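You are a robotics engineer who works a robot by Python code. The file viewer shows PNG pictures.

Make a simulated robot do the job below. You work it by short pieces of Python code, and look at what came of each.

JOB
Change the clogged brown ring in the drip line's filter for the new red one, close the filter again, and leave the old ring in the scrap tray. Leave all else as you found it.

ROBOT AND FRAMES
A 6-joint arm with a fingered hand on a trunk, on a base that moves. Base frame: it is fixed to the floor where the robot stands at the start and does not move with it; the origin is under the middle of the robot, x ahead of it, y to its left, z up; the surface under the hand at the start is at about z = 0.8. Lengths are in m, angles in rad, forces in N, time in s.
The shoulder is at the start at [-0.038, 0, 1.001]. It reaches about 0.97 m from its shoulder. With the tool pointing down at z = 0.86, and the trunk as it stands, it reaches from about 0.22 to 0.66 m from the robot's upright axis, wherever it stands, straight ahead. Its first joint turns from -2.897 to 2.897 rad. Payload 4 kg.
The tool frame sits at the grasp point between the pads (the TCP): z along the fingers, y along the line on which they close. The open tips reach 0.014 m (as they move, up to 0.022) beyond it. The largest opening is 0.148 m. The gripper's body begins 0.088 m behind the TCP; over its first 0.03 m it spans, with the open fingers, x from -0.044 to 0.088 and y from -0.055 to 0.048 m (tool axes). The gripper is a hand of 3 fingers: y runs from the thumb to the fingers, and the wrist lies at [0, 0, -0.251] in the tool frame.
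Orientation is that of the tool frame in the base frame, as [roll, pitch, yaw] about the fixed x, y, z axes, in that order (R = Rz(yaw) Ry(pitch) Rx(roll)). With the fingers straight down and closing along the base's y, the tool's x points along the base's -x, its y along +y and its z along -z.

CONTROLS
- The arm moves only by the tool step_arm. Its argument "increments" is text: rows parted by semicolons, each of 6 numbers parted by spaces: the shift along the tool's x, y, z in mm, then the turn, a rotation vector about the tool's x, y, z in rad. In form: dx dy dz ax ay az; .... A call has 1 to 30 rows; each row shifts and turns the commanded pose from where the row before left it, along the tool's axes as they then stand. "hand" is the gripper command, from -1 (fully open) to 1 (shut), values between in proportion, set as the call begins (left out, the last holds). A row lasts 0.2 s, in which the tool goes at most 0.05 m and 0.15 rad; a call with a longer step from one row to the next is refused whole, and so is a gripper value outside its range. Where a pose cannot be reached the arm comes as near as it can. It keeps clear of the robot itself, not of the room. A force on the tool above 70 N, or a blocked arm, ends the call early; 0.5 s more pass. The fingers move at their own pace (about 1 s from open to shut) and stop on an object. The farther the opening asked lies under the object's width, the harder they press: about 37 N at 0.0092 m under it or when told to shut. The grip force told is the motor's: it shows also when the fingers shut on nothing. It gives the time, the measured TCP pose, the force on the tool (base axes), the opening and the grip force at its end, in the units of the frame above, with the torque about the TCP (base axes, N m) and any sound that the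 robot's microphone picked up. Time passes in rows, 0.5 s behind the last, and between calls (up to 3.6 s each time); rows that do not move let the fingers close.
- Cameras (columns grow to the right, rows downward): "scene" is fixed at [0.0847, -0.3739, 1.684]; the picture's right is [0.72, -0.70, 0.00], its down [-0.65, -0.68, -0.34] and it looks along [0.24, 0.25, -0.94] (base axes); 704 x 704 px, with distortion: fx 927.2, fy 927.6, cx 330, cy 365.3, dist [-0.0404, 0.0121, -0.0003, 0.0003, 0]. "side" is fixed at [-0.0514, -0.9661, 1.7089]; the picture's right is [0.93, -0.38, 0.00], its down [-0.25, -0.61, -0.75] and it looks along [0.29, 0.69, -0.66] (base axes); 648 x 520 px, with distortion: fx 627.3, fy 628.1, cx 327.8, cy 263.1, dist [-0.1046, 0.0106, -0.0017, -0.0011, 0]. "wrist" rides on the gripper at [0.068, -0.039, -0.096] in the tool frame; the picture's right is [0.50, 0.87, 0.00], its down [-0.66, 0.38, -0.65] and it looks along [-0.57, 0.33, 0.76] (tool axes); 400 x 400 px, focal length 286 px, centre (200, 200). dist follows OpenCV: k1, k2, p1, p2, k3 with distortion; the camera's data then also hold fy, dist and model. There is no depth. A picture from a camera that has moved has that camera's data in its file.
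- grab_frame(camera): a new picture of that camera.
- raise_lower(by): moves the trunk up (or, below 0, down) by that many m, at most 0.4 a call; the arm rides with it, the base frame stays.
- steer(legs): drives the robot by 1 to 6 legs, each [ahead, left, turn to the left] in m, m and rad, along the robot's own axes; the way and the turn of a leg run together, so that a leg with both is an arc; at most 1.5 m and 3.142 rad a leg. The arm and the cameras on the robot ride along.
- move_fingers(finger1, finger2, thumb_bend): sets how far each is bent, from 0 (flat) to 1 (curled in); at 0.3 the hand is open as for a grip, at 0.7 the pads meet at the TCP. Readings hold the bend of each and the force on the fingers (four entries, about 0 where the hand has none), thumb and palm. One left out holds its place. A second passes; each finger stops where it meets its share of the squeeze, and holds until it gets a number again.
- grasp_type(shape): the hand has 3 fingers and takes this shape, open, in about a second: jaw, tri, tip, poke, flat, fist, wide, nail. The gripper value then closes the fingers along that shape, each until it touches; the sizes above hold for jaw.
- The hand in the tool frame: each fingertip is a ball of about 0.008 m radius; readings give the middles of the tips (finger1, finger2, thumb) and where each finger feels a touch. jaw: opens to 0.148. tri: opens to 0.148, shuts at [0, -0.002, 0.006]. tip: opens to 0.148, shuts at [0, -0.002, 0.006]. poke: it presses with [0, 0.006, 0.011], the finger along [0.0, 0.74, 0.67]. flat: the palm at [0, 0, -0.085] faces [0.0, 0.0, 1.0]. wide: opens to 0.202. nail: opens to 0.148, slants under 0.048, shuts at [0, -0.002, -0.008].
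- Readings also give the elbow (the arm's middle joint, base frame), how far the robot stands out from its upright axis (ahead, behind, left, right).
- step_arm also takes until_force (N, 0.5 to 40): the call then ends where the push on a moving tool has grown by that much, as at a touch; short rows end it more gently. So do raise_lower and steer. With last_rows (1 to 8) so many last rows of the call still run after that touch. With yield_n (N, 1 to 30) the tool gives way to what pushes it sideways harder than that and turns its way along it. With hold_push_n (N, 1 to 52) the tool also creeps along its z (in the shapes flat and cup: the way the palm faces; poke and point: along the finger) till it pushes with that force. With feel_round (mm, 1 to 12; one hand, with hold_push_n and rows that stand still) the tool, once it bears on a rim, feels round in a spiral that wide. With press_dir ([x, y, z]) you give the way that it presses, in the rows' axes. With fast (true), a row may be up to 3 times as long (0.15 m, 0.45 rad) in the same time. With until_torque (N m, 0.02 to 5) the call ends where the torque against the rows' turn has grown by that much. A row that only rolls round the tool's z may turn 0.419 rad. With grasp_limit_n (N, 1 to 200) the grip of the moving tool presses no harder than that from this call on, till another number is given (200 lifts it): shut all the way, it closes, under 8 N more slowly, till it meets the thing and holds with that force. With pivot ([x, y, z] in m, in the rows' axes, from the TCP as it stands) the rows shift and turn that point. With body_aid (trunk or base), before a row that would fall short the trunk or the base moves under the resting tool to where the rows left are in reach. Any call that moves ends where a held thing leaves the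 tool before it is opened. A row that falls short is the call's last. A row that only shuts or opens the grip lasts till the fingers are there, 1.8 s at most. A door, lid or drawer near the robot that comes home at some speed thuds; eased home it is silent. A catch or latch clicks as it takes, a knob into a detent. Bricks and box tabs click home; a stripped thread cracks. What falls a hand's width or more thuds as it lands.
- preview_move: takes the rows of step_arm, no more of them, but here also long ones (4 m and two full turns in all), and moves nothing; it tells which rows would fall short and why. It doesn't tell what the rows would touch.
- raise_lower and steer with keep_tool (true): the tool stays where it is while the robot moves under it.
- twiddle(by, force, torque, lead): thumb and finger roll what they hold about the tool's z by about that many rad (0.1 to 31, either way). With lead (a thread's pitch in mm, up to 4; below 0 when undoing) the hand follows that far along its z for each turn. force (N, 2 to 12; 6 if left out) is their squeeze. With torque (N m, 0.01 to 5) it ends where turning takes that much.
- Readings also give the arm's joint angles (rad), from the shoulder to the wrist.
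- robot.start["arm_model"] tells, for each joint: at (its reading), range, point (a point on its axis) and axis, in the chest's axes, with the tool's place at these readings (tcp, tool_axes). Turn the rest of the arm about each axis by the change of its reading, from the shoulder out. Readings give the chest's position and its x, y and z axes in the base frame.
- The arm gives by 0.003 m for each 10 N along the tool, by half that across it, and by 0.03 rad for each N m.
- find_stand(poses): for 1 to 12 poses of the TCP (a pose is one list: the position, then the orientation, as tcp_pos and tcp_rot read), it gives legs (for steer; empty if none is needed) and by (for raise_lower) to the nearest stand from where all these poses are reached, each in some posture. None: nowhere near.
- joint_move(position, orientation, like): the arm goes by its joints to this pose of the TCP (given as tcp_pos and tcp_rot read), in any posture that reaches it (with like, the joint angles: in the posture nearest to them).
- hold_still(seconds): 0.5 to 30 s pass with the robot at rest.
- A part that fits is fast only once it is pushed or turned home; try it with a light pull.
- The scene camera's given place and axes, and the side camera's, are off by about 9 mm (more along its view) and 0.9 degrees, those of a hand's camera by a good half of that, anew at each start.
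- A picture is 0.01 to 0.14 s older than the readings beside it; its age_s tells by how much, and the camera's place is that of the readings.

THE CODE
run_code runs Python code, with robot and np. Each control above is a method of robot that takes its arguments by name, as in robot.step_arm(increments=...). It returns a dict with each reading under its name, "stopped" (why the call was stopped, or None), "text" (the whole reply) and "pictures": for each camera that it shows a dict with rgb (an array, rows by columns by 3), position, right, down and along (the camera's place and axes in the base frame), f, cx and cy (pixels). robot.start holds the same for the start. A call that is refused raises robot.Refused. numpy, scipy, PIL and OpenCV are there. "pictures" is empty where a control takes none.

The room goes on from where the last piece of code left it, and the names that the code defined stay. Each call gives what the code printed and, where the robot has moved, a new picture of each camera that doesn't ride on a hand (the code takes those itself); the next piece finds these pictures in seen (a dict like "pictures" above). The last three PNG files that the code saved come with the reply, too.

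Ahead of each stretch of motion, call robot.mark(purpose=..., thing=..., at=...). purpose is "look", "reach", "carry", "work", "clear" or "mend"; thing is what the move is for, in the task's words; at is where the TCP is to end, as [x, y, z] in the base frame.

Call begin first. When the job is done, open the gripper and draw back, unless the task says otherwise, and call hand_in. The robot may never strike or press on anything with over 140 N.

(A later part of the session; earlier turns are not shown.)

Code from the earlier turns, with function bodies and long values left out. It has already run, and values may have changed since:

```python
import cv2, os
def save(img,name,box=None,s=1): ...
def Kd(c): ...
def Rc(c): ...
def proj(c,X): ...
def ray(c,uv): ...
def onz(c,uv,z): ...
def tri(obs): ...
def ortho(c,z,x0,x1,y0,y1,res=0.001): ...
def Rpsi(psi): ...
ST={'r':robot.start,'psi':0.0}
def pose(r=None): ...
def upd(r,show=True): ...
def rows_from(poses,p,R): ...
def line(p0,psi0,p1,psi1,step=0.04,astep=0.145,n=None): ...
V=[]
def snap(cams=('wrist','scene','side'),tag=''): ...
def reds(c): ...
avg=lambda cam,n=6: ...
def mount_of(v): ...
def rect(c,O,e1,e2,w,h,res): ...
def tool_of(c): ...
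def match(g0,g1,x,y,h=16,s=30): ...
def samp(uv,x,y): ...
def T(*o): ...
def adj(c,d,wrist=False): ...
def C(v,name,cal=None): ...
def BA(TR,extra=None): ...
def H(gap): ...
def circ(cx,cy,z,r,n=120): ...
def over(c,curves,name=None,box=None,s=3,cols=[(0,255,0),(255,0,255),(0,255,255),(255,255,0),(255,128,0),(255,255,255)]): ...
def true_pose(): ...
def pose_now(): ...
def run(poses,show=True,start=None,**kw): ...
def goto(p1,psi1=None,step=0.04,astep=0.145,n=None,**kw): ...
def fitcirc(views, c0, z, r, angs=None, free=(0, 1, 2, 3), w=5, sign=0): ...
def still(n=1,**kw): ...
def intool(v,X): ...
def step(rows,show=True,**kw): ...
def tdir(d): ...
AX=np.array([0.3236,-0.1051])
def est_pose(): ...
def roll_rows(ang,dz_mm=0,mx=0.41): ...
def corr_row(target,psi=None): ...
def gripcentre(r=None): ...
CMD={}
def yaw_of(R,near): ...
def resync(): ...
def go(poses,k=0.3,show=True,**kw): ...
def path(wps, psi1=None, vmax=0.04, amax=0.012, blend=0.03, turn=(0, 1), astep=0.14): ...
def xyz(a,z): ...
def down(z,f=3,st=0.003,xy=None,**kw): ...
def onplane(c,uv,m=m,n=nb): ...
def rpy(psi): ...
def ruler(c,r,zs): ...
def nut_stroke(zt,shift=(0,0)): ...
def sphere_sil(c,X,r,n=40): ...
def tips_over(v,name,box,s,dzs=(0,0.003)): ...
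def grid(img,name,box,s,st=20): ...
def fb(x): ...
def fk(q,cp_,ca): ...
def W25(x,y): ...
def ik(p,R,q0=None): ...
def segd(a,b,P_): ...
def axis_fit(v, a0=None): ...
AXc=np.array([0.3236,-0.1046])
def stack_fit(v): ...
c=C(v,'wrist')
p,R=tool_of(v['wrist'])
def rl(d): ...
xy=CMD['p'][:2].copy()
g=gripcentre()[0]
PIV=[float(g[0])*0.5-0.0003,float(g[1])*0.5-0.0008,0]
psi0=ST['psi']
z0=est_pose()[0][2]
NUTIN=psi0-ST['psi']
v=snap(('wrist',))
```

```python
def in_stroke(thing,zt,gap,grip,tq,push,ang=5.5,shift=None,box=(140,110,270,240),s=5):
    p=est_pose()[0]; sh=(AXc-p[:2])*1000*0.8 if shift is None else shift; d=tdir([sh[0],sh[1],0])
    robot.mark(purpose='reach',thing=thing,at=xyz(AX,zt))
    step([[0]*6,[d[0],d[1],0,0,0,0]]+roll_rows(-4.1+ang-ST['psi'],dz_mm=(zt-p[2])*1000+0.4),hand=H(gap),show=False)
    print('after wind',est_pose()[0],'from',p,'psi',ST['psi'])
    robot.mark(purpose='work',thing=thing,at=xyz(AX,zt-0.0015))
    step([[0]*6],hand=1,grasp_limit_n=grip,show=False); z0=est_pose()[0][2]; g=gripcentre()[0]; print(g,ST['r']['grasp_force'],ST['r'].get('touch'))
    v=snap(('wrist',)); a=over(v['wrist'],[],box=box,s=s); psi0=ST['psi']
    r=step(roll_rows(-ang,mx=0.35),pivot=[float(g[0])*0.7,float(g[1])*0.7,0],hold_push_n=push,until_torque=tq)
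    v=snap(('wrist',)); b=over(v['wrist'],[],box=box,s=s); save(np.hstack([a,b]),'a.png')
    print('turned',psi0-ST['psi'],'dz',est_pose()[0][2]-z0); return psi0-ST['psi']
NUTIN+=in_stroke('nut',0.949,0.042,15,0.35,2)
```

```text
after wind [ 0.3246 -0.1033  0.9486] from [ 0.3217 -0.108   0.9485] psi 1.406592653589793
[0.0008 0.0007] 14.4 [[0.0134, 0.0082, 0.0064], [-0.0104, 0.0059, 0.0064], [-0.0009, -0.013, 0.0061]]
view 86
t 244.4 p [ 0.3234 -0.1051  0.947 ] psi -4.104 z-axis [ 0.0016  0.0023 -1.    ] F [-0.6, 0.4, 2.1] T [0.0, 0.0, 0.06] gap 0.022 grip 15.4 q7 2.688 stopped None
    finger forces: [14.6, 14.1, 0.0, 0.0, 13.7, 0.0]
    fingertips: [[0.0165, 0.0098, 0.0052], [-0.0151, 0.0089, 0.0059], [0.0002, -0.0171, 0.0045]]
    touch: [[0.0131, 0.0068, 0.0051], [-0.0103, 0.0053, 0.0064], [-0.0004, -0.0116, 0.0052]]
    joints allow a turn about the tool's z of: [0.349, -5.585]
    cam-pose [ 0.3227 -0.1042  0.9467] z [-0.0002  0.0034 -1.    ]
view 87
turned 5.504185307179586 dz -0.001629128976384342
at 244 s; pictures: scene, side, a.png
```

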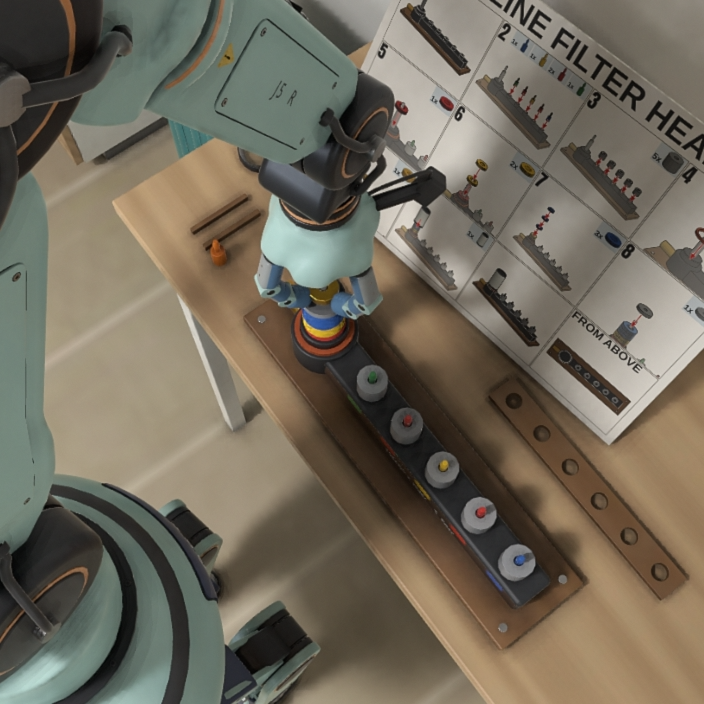

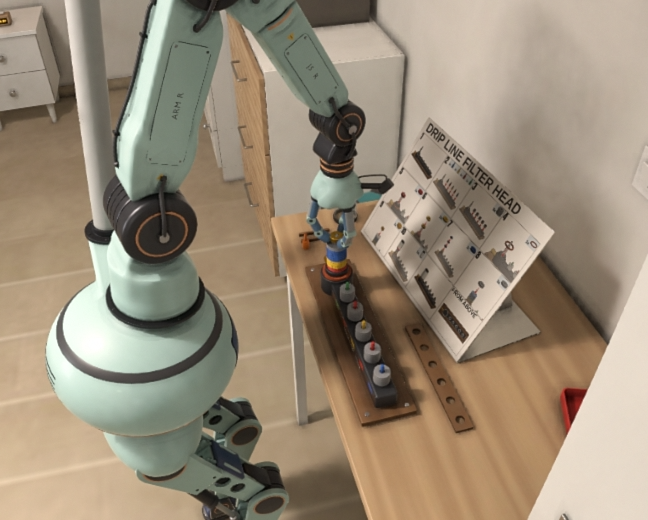

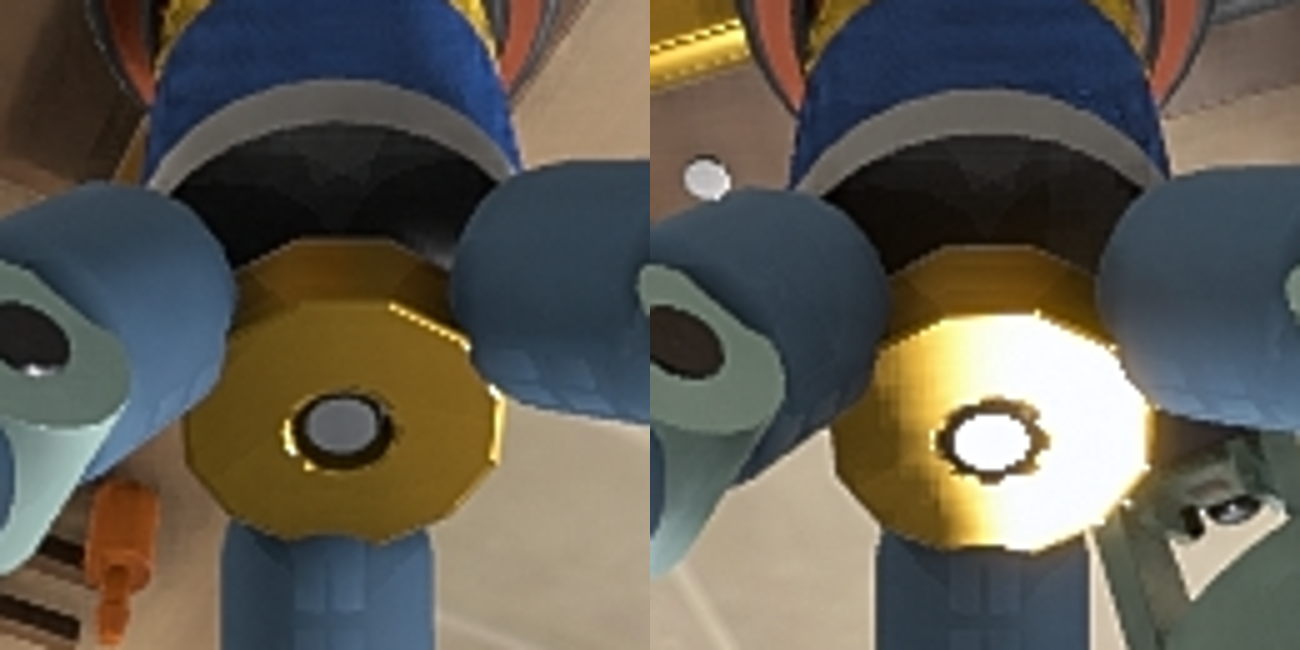

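```python
v=snap(('wrist',))
ims=[np.asarray(V[i]['wrist']['rgb']).astype(np.uint8) for i in (24,25,30,31)]+[np.asarray(v['wrist']['rgb']).astype(np.uint8)]
for i in (24,25,30,31): print(i,V[i]['r']['tcp_pos'],V[i]['psi'])
save(np.vstack([np.hstack(ims[:3]),np.hstack(ims[3:]+[ims[-1]*0])]),'a.png')
save(v['wrist'],'b.png',box=(120,120,280,280),s=5)
```

```text
view 88
24 [0.3232, -0.1044, 0.972] -4.669592653589794
25 [0.3246, -0.1042, 0.9477] -4.668592653589792
30 [0.3215, -0.1035, 0.9432] -4.675592653589793
31 [0.3228, -0.1062, 0.9459] -4.674592653589793
at 244 s; pictures: a.png, b.png
```

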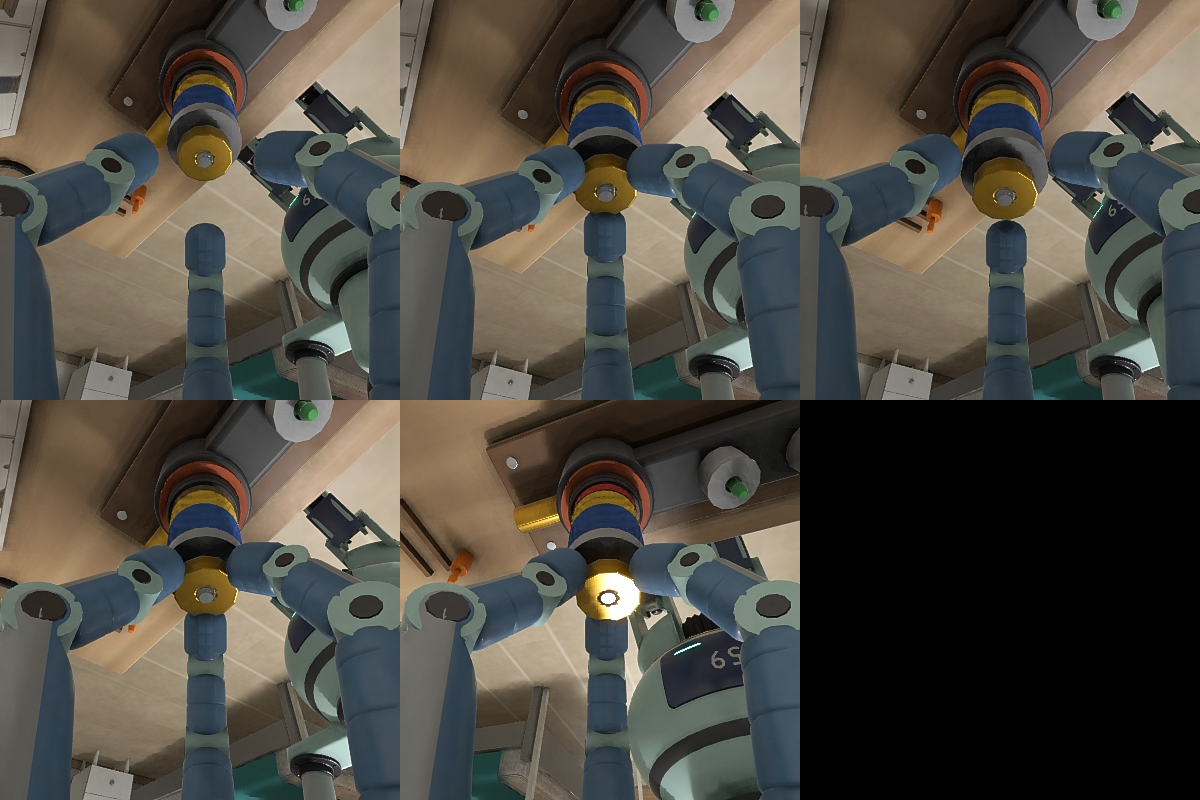

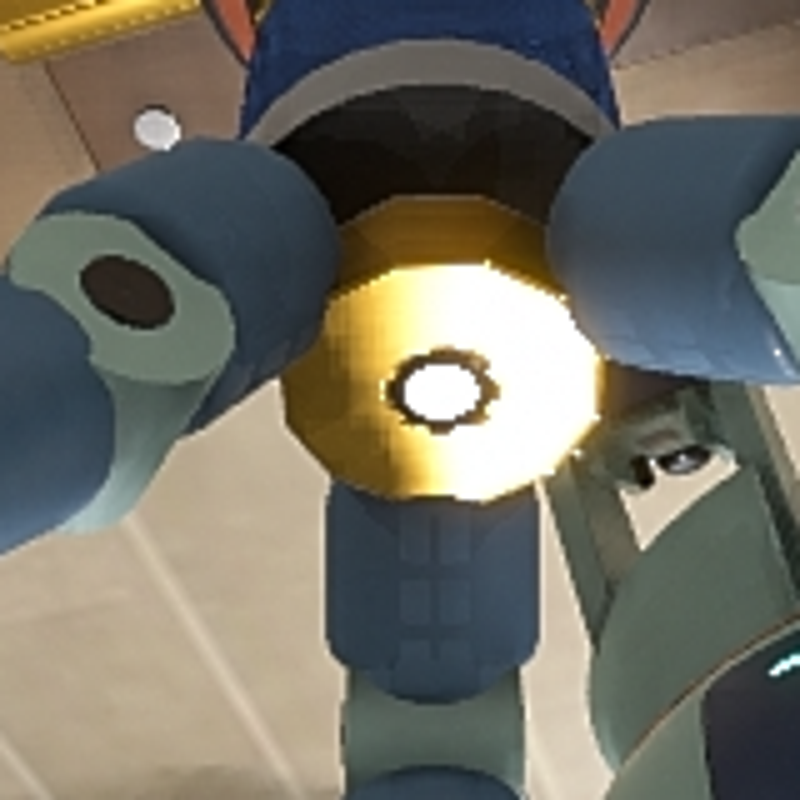

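```python
NUTIN+=in_stroke('nut',0.9478,0.042,16,0.35,2)
print(NUTIN, ST['r']['stopped']); print(ST['r']['text'])
```

```text
after wind [ 0.3247 -0.1036  0.9464] from [ 0.3231 -0.1047  0.9469] psi 1.402592653589793
[0.0021 0.0003] 15.7 [[0.0141, 0.0071, 0.0054], [-0.0108, 0.0061, 0.0054], [-0.0008, -0.0133, 0.0053]]
view 89
t 254.0 p [ 0.3237 -0.1051  0.9436] psi -4.102 z-axis [ 0.0043  0.0018 -1.    ] F [-2.2, -1.9, 2.6] T [-0.02, 0.01, 0.02] gap 0.0237 grip 15.8 q7 2.693 stopped None
    finger forces: [14.0, 14.9, 0.0, 0.0, 15.5, 0.0]
    fingertips: [[0.0176, 0.0092, 0.0056], [-0.015, 0.0079, 0.0048], [-0.0003, -0.0186, 0.0049]]
    touch: [[0.013, 0.0068, 0.005], [-0.0113, 0.0053, 0.0046], [-0.0003, -0.0123, 0.005]]
    joints allow a turn about the tool's z of: [0.349, -5.585]
    cam-pose [ 0.3233 -0.1036  0.945 ] z [ 0.0057  0.0012 -1.    ]
view 90
turned 5.500185307179587 dz -0.0011267687556811845
16.50755592153876 None
time_s: 254.0
tcp_pos: [0.3237, -0.1051, 0.9436]
tcp_rot: [-3.137, -0.001, -0.96]
wrist_force: [-2.2, -1.9, 2.6]
wrist_torque: [-0.02, 0.01, 0.02]
finger_gap: 0.0237
grasp_force: 15.8
shape: jaw
bend: [0.64, 0.65, 0.64]
finger forces: [14.0, 14.9, 0.0, 0.0, 15.5, 0.0]
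fingertips: [[0.0176, 0.0092, 0.0056], [-0.015, 0.0079, 0.0048], [-0.0003, -0.0186, 0.0049]]
touch: [[0.013, 0.0068, 0.005], [-0.0113, 0.0053, 0.0046], [-0.0003, -0.0123, 0.005]]
joint angles: [-0.133, 0.14, 0.0, 2.372, -0.035, 0.497, 2.693]
elbow: [0.1264, -0.1361, 1.478]
joints allow a turn about the tool's z of: [0.349, -5.585]
trunk travel left (down, up): [-0.277, 0.039]
robot x, y, heading: [0.0112, -0.1469, 0.001]
stands out: [0.409, 0.276, 0.346, 0.26]
chest position: [-0.0407, -0.1482, 1.1325]
chest axes: [[0.9916, 0.0016, -0.1292], [-0.0016, 1.0, 0.0003], [0.1292, -0.0001, 0.9916]]
at 254 s; pictures: scene, side, a.png
```

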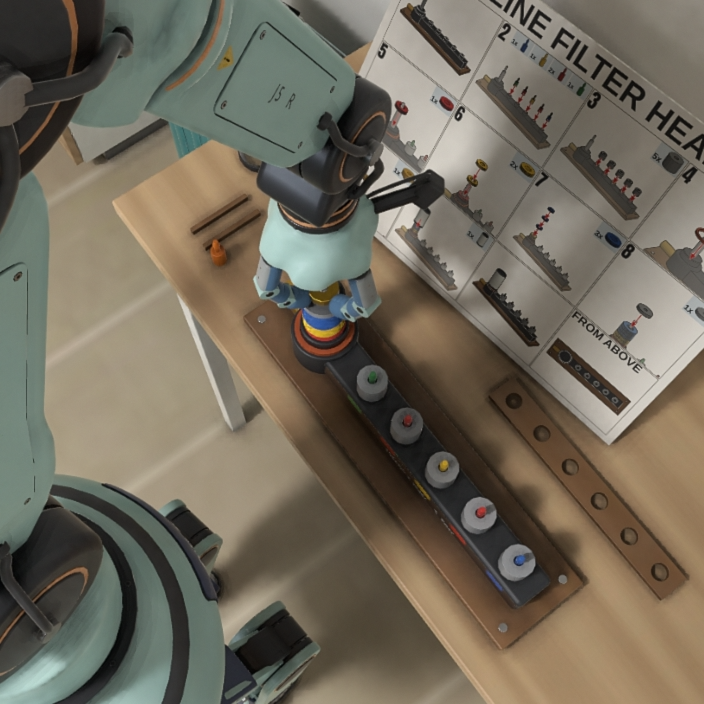

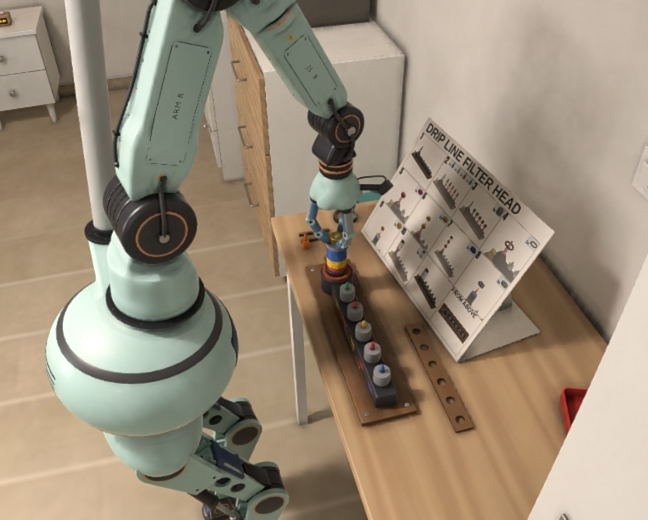

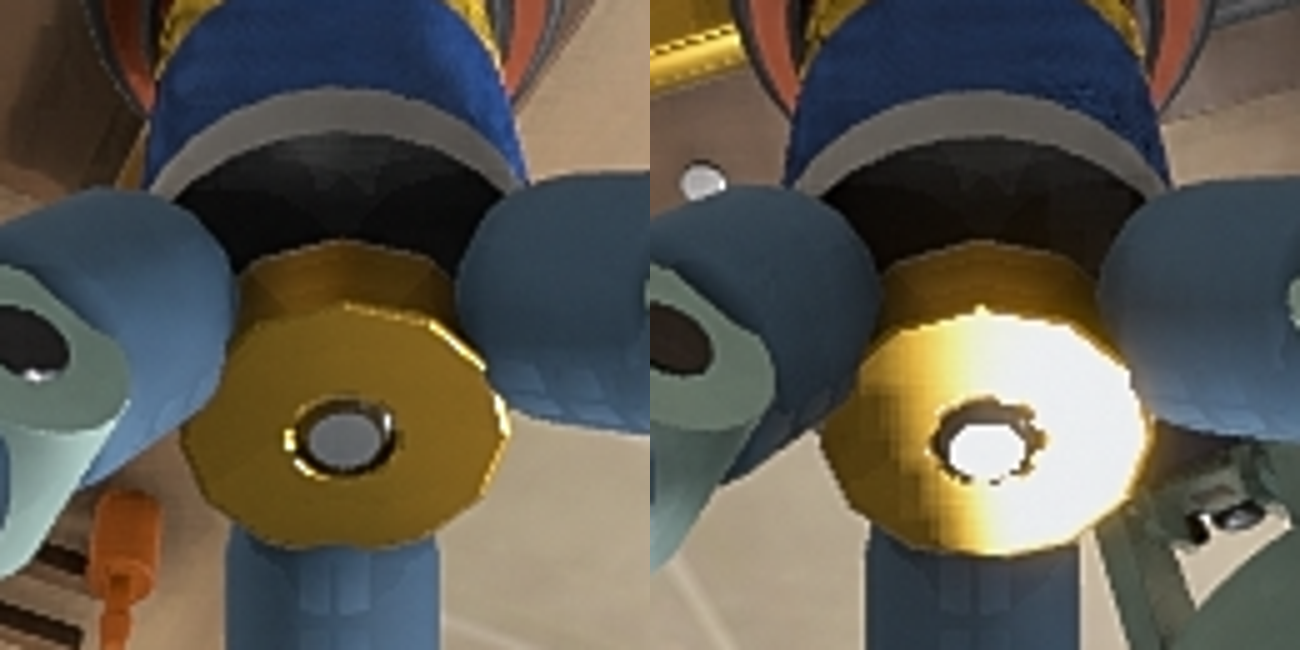

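```python
NUTIN+=in_stroke('nut',0.9475,0.042,20,0.35,2)
print(NUTIN, ST['r']['stopped']); print(ST['r']['text'])
```

```text
after wind [ 0.3248 -0.1033  0.9478] from [ 0.3235 -0.1043  0.9443] psi 1.4065926535897928
[0.002  0.0009] 13.8 [[0.0142, 0.0067, 0.0047], [-0.0109, 0.006, 0.005], [-0.0001, -0.0138, 0.0064]]
view 91
t 263.6 p [ 0.323 -0.104  0.945] psi -4.106 z-axis [ 0.0052 -0.0012 -1.    ] F [0.1, -0.2, 3.5] T [0.03, 0.0, 0.0] gap 0.0235 grip 20.1 q7 2.707 stopped None
    finger forces: [17.4, 18.7, 0.0, 0.1, 21.8, 0.0]
    fingertips: [[0.017, 0.0105, 0.0053], [-0.014, 0.0091, 0.0051], [-0.0001, -0.0175, 0.005]]
    touch: [[0.014, 0.007, 0.0043], [-0.0113, 0.0063, 0.0057], [0.0002, -0.0132, 0.0053]]
    joints allow a turn about the tool's z of: [0.349, -5.585]
    cam-pose [ 0.3225 -0.1022  0.9444] z [ 0.0038 -0.0001 -1.    ]
view 92
turned 5.508185307179587 dz -0.0027582845424208857
22.015741228718348 None
time_s: 263.6
tcp_pos: [0.323, -0.104, 0.945]
tcp_rot: [-3.138, -0.004, -0.964]
wrist_force: [0.1, -0.2, 3.5]
wrist_torque: [0.03, 0.0, 0.0]
finger_gap: 0.0235
grasp_force: 20.1
shape: jaw
bend: [0.64, 0.66, 0.64]
finger forces: [17.4, 18.7, 0.0, 0.1, 21.8, 0.0]
fingertips: [[0.017, 0.0105, 0.0053], [-0.014, 0.0091, 0.0051], [-0.0001, -0.0175, 0.005]]
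touch: [[0.014, 0.007, 0.0043], [-0.0113, 0.0063, 0.0057], [0.0002, -0.0132, 0.0053]]
joint angles: [-0.136, 0.138, 0.0, 2.37, -0.042, 0.501, 2.707]
elbow: [0.1236, -0.1374, 1.481]
joints allow a turn about the tool's z of: [0.349, -5.585]
trunk travel left (down, up): [-0.277, 0.039]
robot x, y, heading: [0.0112, -0.1469, 0.001]
stands out: [0.409, 0.276, 0.347, 0.26]
chest position: [-0.0402, -0.1484, 1.1337]
chest axes: [[0.9916, 0.0017, -0.1294], [-0.0017, 1.0, 0.0001], [0.1294, 0.0001, 0.9916]]
at 264 s; pictures: scene, side, a.png
```

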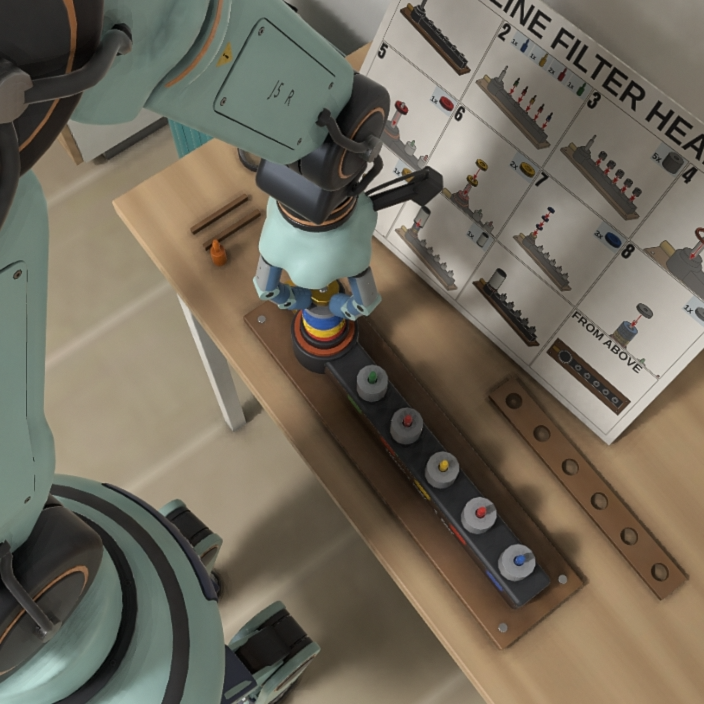

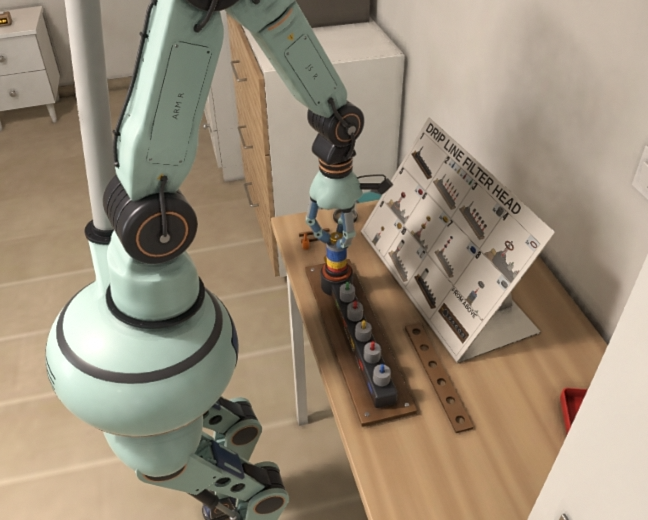

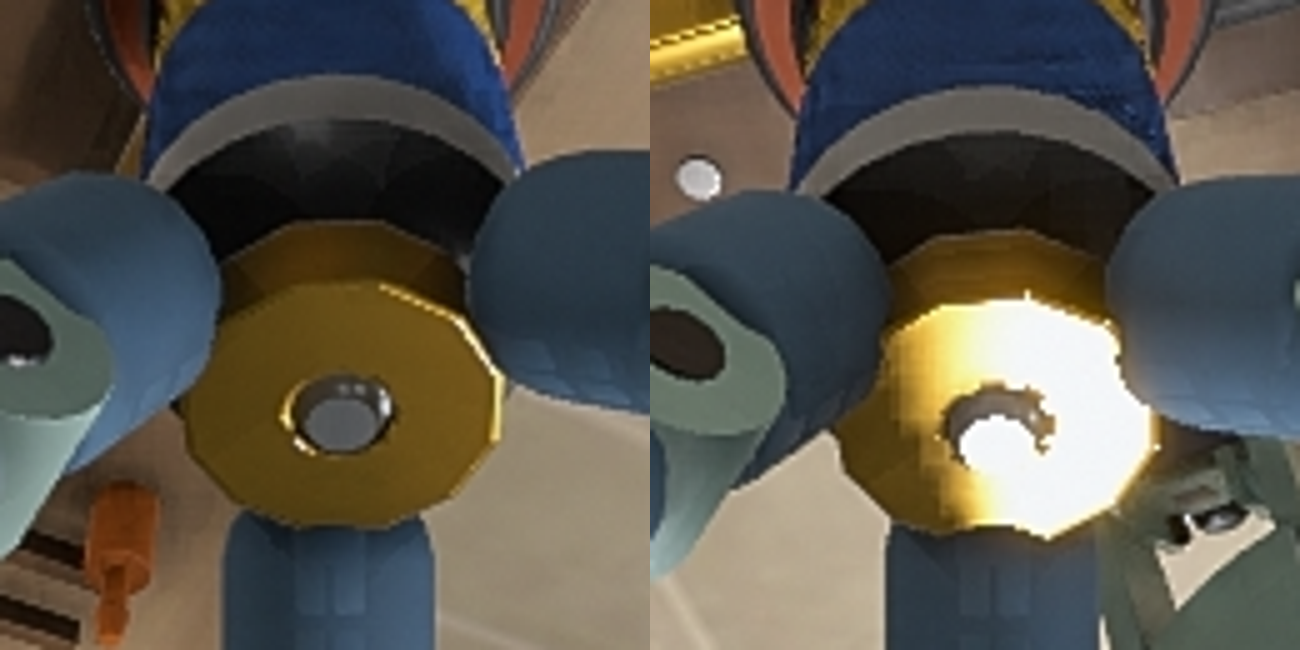

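```python
box=(160,140,250,230)
ims=[over(V[i]['wrist'],[],box=box,s=5) for i in (25,31,91,92)]
ims2=[over(V[i]['wrist'],[],box=box,s=5) for i in (30,32,33,34)]
for i in (25,31,91,92,30,32,33,34): print(i,V[i]['r']['tcp_pos'],V[i]['psi'],V[i]['r']['finger_gap'])
save(np.vstack([np.hstack(ims),np.hstack(ims2)]),'a.png')
```

```text
25 [0.3246, -0.1042, 0.9477] -4.668592653589792 0.0221
31 [0.3228, -0.1062, 0.9459] -4.674592653589793 0.0214
91 [0.3249, -0.1043, 0.9478] 1.402592653589793 0.0223
92 [0.323, -0.104, 0.945] -4.1055926535897935 0.0235
30 [0.3215, -0.1035, 0.9432] -4.675592653589793 0.0425
32 [0.3237, -0.105, 0.947] -3.891592653589793 0.0218
33 [0.3233, -0.1065, 0.9481] 0.8875926535897932 0.022
34 [0.3237, -0.1064, 0.9499] -4.679592653589793 0.0222
at 264 s; pictures: a.png
```

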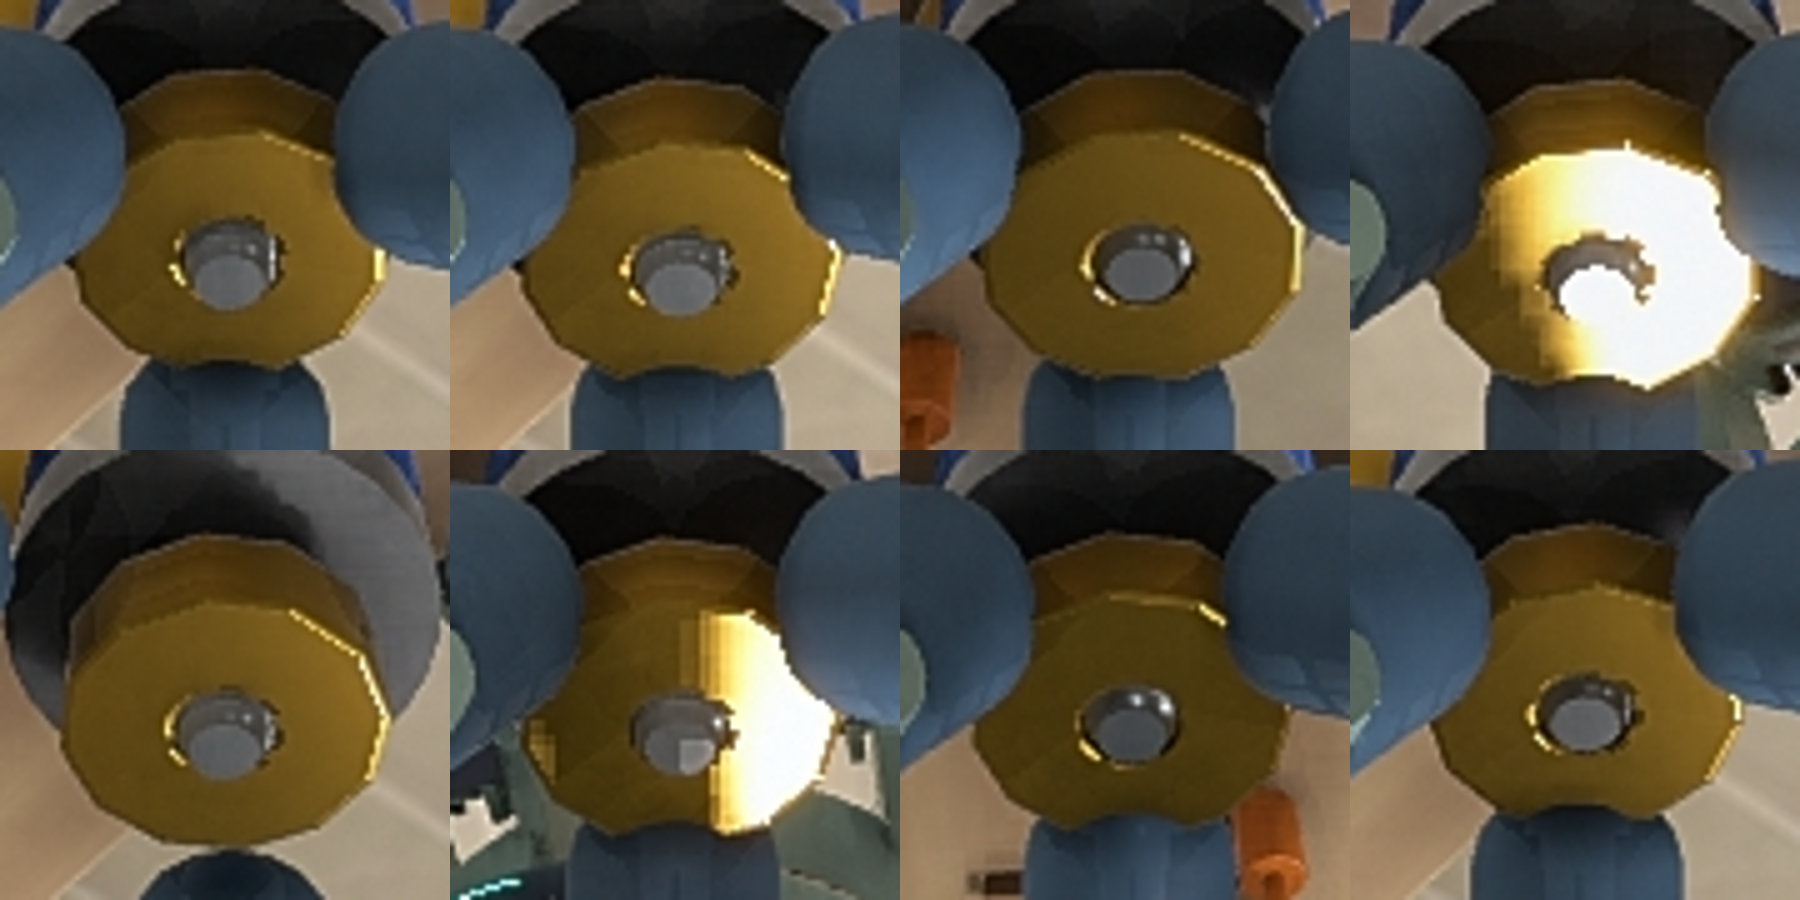

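```python
NUTIN+=in_stroke('nut',0.9462,0.042,22,0.35,2,ang=3.5)
print(NUTIN, ST['r']['stopped']); print(ST['r']['text'])
```

```text
after wind [ 0.3235 -0.1055  0.9462] from [ 0.3228 -0.1031  0.9447] psi -0.5945926535897931
[ 0.0008 -0.0008] 21.9 [[0.0112, 0.0066, 0.0053], [-0.0113, 0.0069, 0.0055], [-0.0001, -0.0144, 0.0064]]
view 93
t 270.9 p [ 0.3241 -0.1059  0.9434] psi -4.094 z-axis [ 0.0063  0.0008 -1.    ] F [3.8, -0.2, 2.7] T [0.01, -0.04, 0.06] gap 0.0218 grip 21.9 q7 2.684 stopped None
    finger forces: [19.9, 23.5, 0.0, 0.0, 21.7, 0.0]
    fingertips: [[0.0163, 0.0084, 0.0044], [-0.0145, 0.0098, 0.0045], [-0.0003, -0.0188, 0.0054]]
    touch: [[0.0111, 0.0067, 0.0055], [-0.0103, 0.0083, 0.005], [-0.0006, -0.013, 0.0051]]
    joints allow a turn about the tool's z of: [0.349, -5.585]
    cam-pose [ 0.3239 -0.1037  0.9444] z [ 0.0064 -0.0007 -1.    ]
view 94
turned 3.497 dz -0.0015464209903410797
25.512741228718347 None
time_s: 270.9
tcp_pos: [0.3241, -0.1059, 0.9434]
tcp_rot: [-3.136, -0.003, -0.952]
wrist_force: [3.8, -0.2, 2.7]
wrist_torque: [0.01, -0.04, 0.06]
finger_gap: 0.0218
grasp_force: 21.9
shape: jaw
bend: [0.65, 0.65, 0.64]
finger forces: [19.9, 23.5, 0.0, 0.0, 21.7, 0.0]
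fingertips: [[0.0163, 0.0084, 0.0044], [-0.0145, 0.0098, 0.0045], [-0.0003, -0.0188, 0.0054]]
touch: [[0.0111, 0.0067, 0.0055], [-0.0103, 0.0083, 0.005], [-0.0006, -0.013, 0.0051]]
joint angles: [-0.129, 0.141, 0.0, 2.37, -0.037, 0.496, 2.684]
elbow: [0.1253, -0.1375, 1.4789]
joints allow a turn about the tool's z of: [0.349, -5.585]
trunk travel left (down, up): [-0.277, 0.039]
robot x, y, heading: [0.0112, -0.1469, 0.001]
stands out: [0.411, 0.276, 0.347, 0.26]
chest position: [-0.0399, -0.1484, 1.1337]
chest axes: [[0.9916, 0.0016, -0.1296], [-0.0016, 1.0, 0.0001], [0.1296, 0.0001, 0.9916]]
at 271 s; pictures: scene, side, a.png
```

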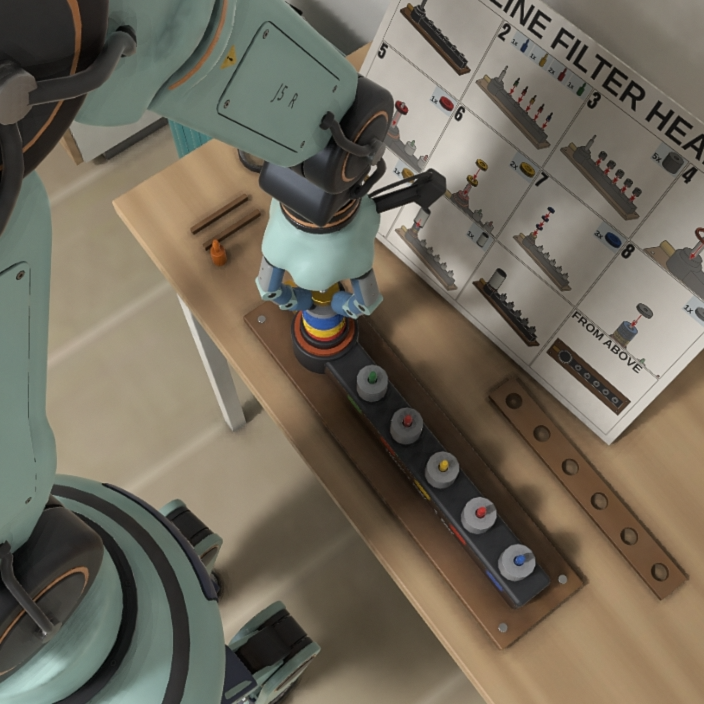

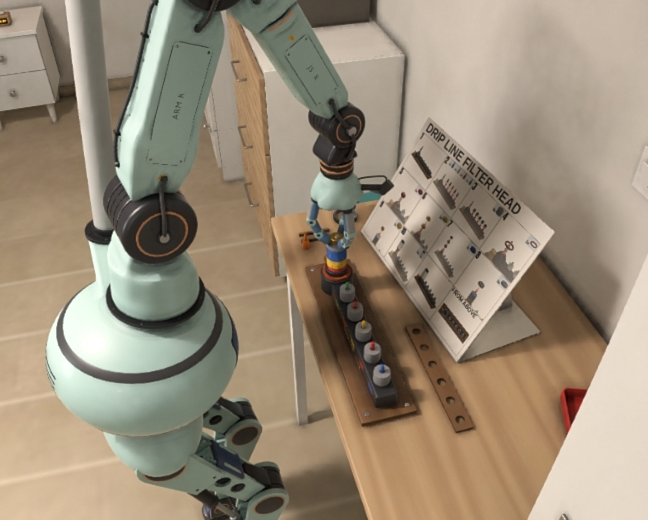

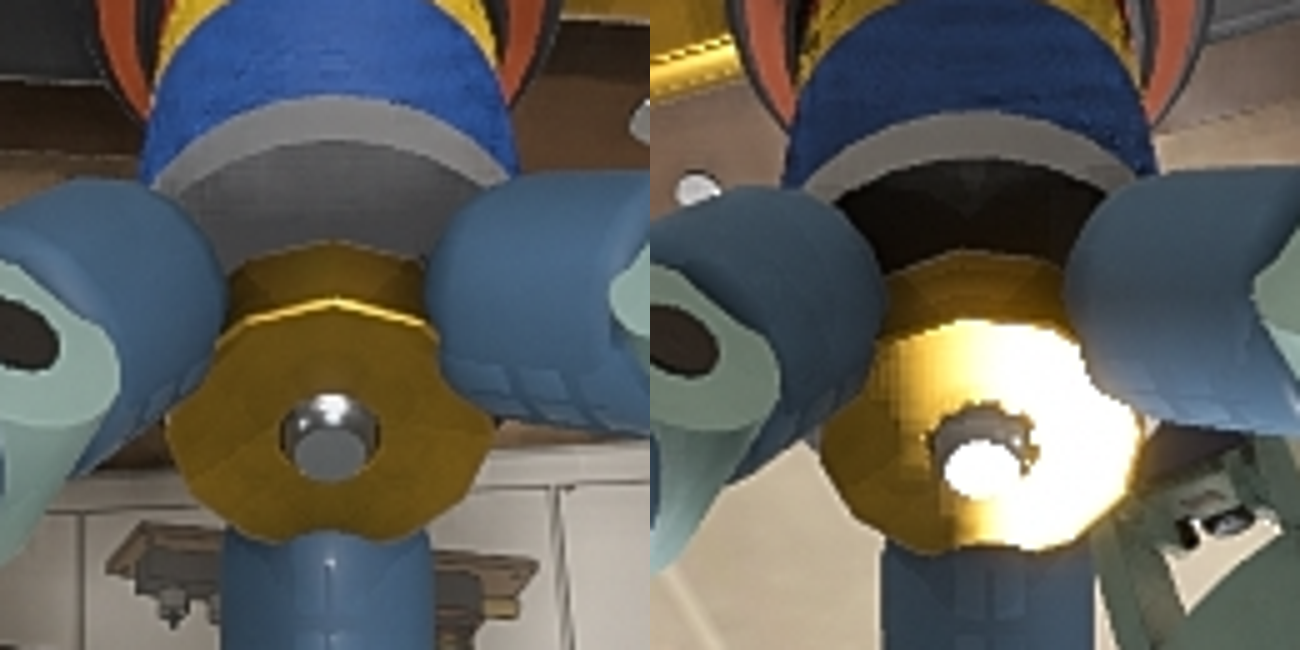

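```python
def prof(i):
    c=V[i]['wrist']; img=np.asarray(c['rgb']).astype(np.float32)
    return img
ids=(25,31,32,33,89,90,91,92,93,94)
ims=[]
for i in ids:
    ims.append(over(V[i]['wrist'],[],box=(190,120,222,226),s=6))
im=np.hstack(ims).copy()
for k,i in enumerate(ids): cv2.putText(im,str(i),(k*192+5,20),0,0.7,(255,0,255),2)
save(im,'a.png')
```

```text
at 271 s; pictures: a.png
```

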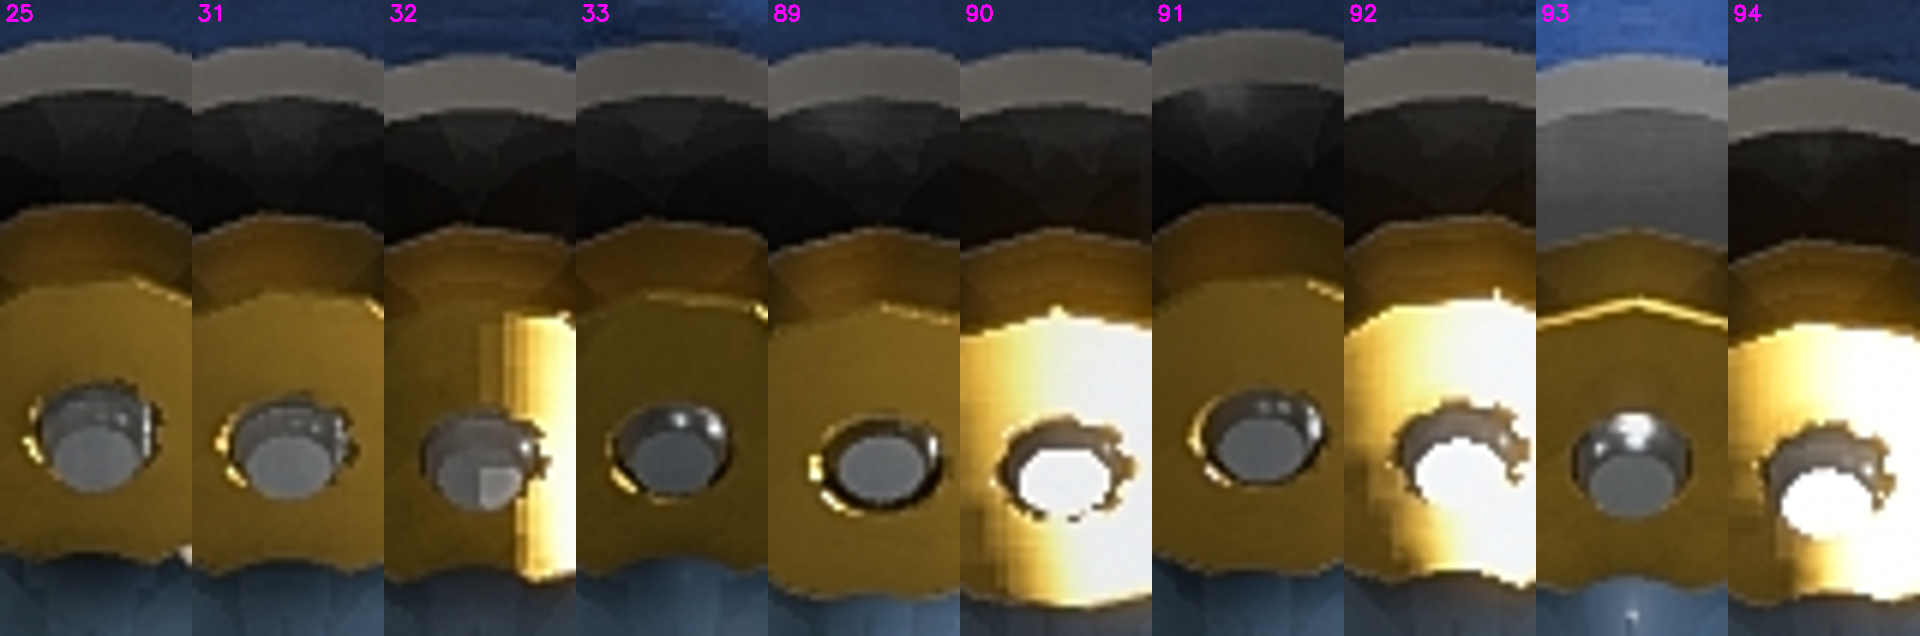

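```python
robot.mark(purpose='work',thing='nut',at=xyz(AX,0.944))
g=gripcentre()[0]; psi0=ST['psi']
r=step([[0,0,0,0,0,0.1]]*3,pivot=[float(g[0])*0.7,float(g[1])*0.7,0],until_torque=0.15)
print(r['text']); print('turned',psi0-ST['psi'])
v=snap(('wrist',))
save(np.hstack([over(V[-2]['wrist'],[],box=(140,110,270,240),s=5),over(v['wrist'],[],box=(140,110,270,240),s=5)]),'a.png')
```

```text
t 271.9 p [ 0.3241 -0.1064  0.9436] psi -4.395 z-axis [ 0.01   -0.003  -0.9999] F [4.6, -3.4, 0.3] T [0.01, -0.05, 0.11] gap 0.0218 grip 22.3 q7 2.995 stopped None
    finger forces: [20.3, 22.4, 0.0, 0.0, 21.9, 0.1]
    fingertips: [[0.0149, 0.0086, 0.0051], [-0.0147, 0.009, 0.005], [-0.0003, -0.0188, 0.0054]]
    touch: [[0.0103, 0.0077, 0.005], [-0.0118, 0.0067, 0.0062], [-0.0001, -0.0126, 0.0055]]
    joints allow a turn about the tool's z of: [0.0, -5.934]
    cam-pose [ 0.324  -0.1061  0.9439] z [ 0.0082 -0.0016 -1.    ]
time_s: 271.9
tcp_pos: [0.3241, -0.1064, 0.9436]
tcp_rot: [-3.133, -0.006, -1.253]
wrist_force: [4.6, -3.4, 0.3]
wrist_torque: [0.01, -0.05, 0.11]
finger_gap: 0.0218
grasp_force: 22.3
shape: jaw
bend: [0.65, 0.65, 0.64]
finger forces: [20.3, 22.4, 0.0, 0.0, 21.9, 0.1]
fingertips: [[0.0149, 0.0086, 0.0051], [-0.0147, 0.009, 0.005], [-0.0003, -0.0188, 0.0054]]
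touch: [[0.0103, 0.0077, 0.005], [-0.0118, 0.0067, 0.0062], [-0.0001, -0.0126, 0.0055]]
joint angles: [-0.131, 0.138, 0.0, 2.374, -0.044, 0.492, 2.995]
elbow: [0.1265, -0.1359, 1.4796]
joints allow a turn about the tool's z of: [0.0, -5.934]
trunk travel left (down, up): [-0.277, 0.039]
robot x, y, heading: [0.0112, -0.1469, 0.001]
stands out: [0.394, 0.276, 0.346, 0.26]
chest position: [-0.0396, -0.1487, 1.1337]
chest axes: [[0.9915, 0.0017, -0.13], [-0.0016, 1.0, 0.0003], [0.13, -0.0001, 0.9915]]
turned 0.30100000000000016
view 95
at 272 s; pictures: scene, side, a.png
```

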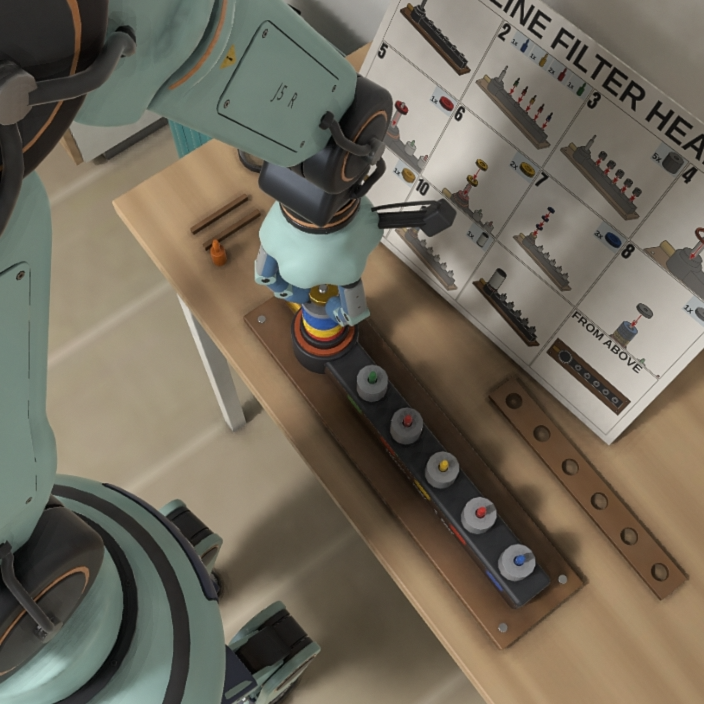

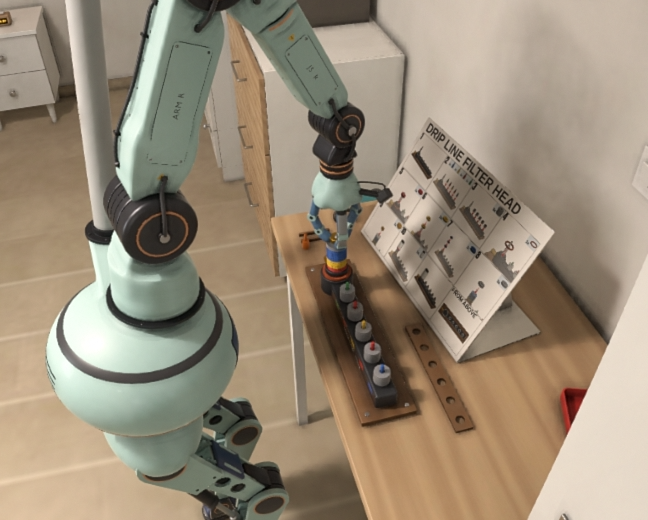

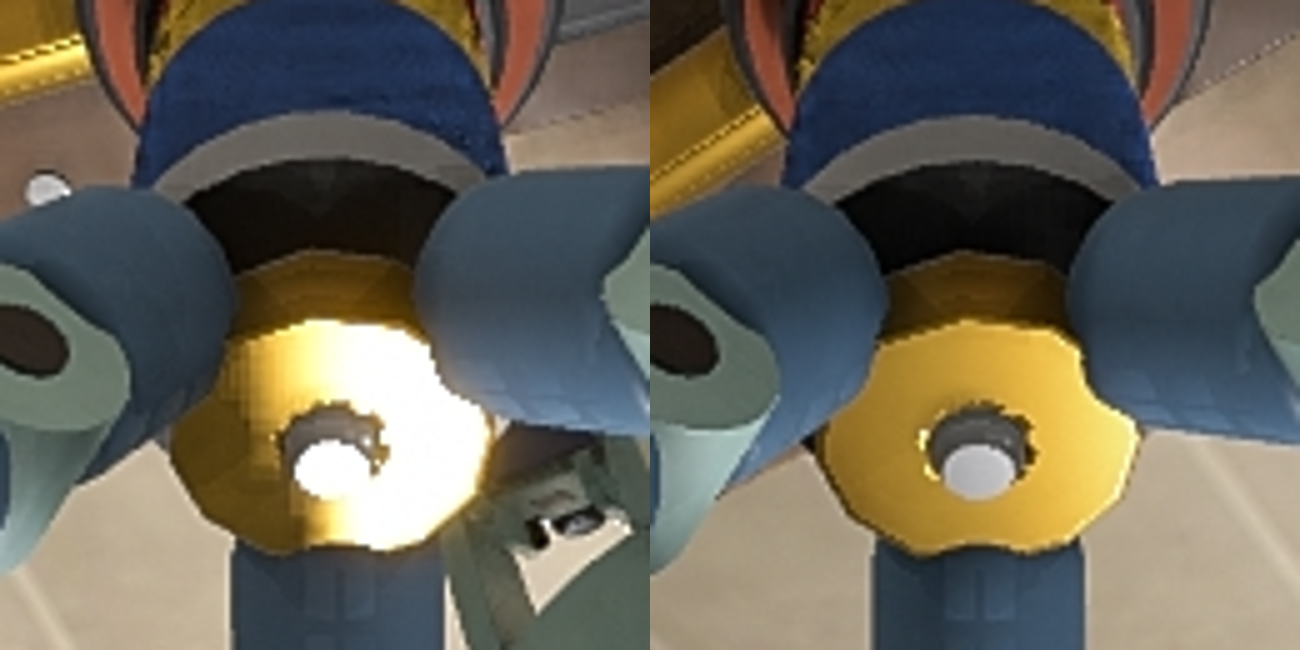

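```python
def meas(i,show=False):
    c=C(V[i],'wrist')
    # stud tip gives the axis (fixed part)
    best=None
    img=np.asarray(c['rgb']).astype(float)
    # start value: centre of the grey stud top
    u0={25:(206,196.5),31:(206,198),30:(204.5,200),95:(205.5,204),93:(206,201),91:(208,195),33:(206,197),89:(209,198)}[i]
    X=onz(c,u0,0.9485); X=np.ravel(X)
    s,e,n=fitcirc([c],X[:2],0.9485,0.0031,angs=np.linspace(-np.pi,np.pi,40),free=(0,1,3),w=2.5)
    w,ew,nw=fitcirc([c],s[:2],0.9296,0.0205,angs=np.pi+np.linspace(-0.7,0.7,30),free=(2,),w=4)
    return c,s,e,w,ew
ims=[]
for i in (25,31,30,95):
    c,s,e,w,ew=meas(i); print(i,s,e,w,ew)
    ims.append(over(c,[circ(s[:2],s[2],s[3]) if False else np.array([[s[0]+s[3]*np.cos(t),s[1]+s[3]*np.sin(t),s[2]] for t in np.linspace(0,6.28,30)]),
        np.array([[w[0]+w[3]*np.cos(t),w[1]+w[3]*np.sin(t),w[2]] for t in np.linspace(0,6.28,90)]),
        np.array([[s[0]+0.0135*np.cos(t),s[1]+0.0135*np.sin(t),0.9445] for t in np.linspace(0,6.28,90)]),
        np.array([[s[0]+0.0045*np.cos(t),s[1]+0.0045*np.sin(t),0.9445] for t in np.linspace(0,6.28,30)])],box=(165,125,245,230),s=6))
save(np.hstack(ims),'a.png')
```

```text
25 [ 0.324  -0.1056  0.9485  0.0029] 0.15 [ 0.324  -0.1056  0.9257  0.0205] 0.19
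31 [ 0.3246 -0.1056  0.9485  0.0029] 0.12 [ 0.3246 -0.1056  0.9265  0.0205] 0.2
30 [ 0.3242 -0.1064  0.9485  0.0029] 0.15 [ 0.3242 -0.1064  0.9257  0.0205] 0.13
95 [ 0.3244 -0.1061  0.9485  0.003 ] 0.16 [ 0.3244 -0.1061  0.926   0.0205] 0.29
at 272 s; pictures: a.png
```

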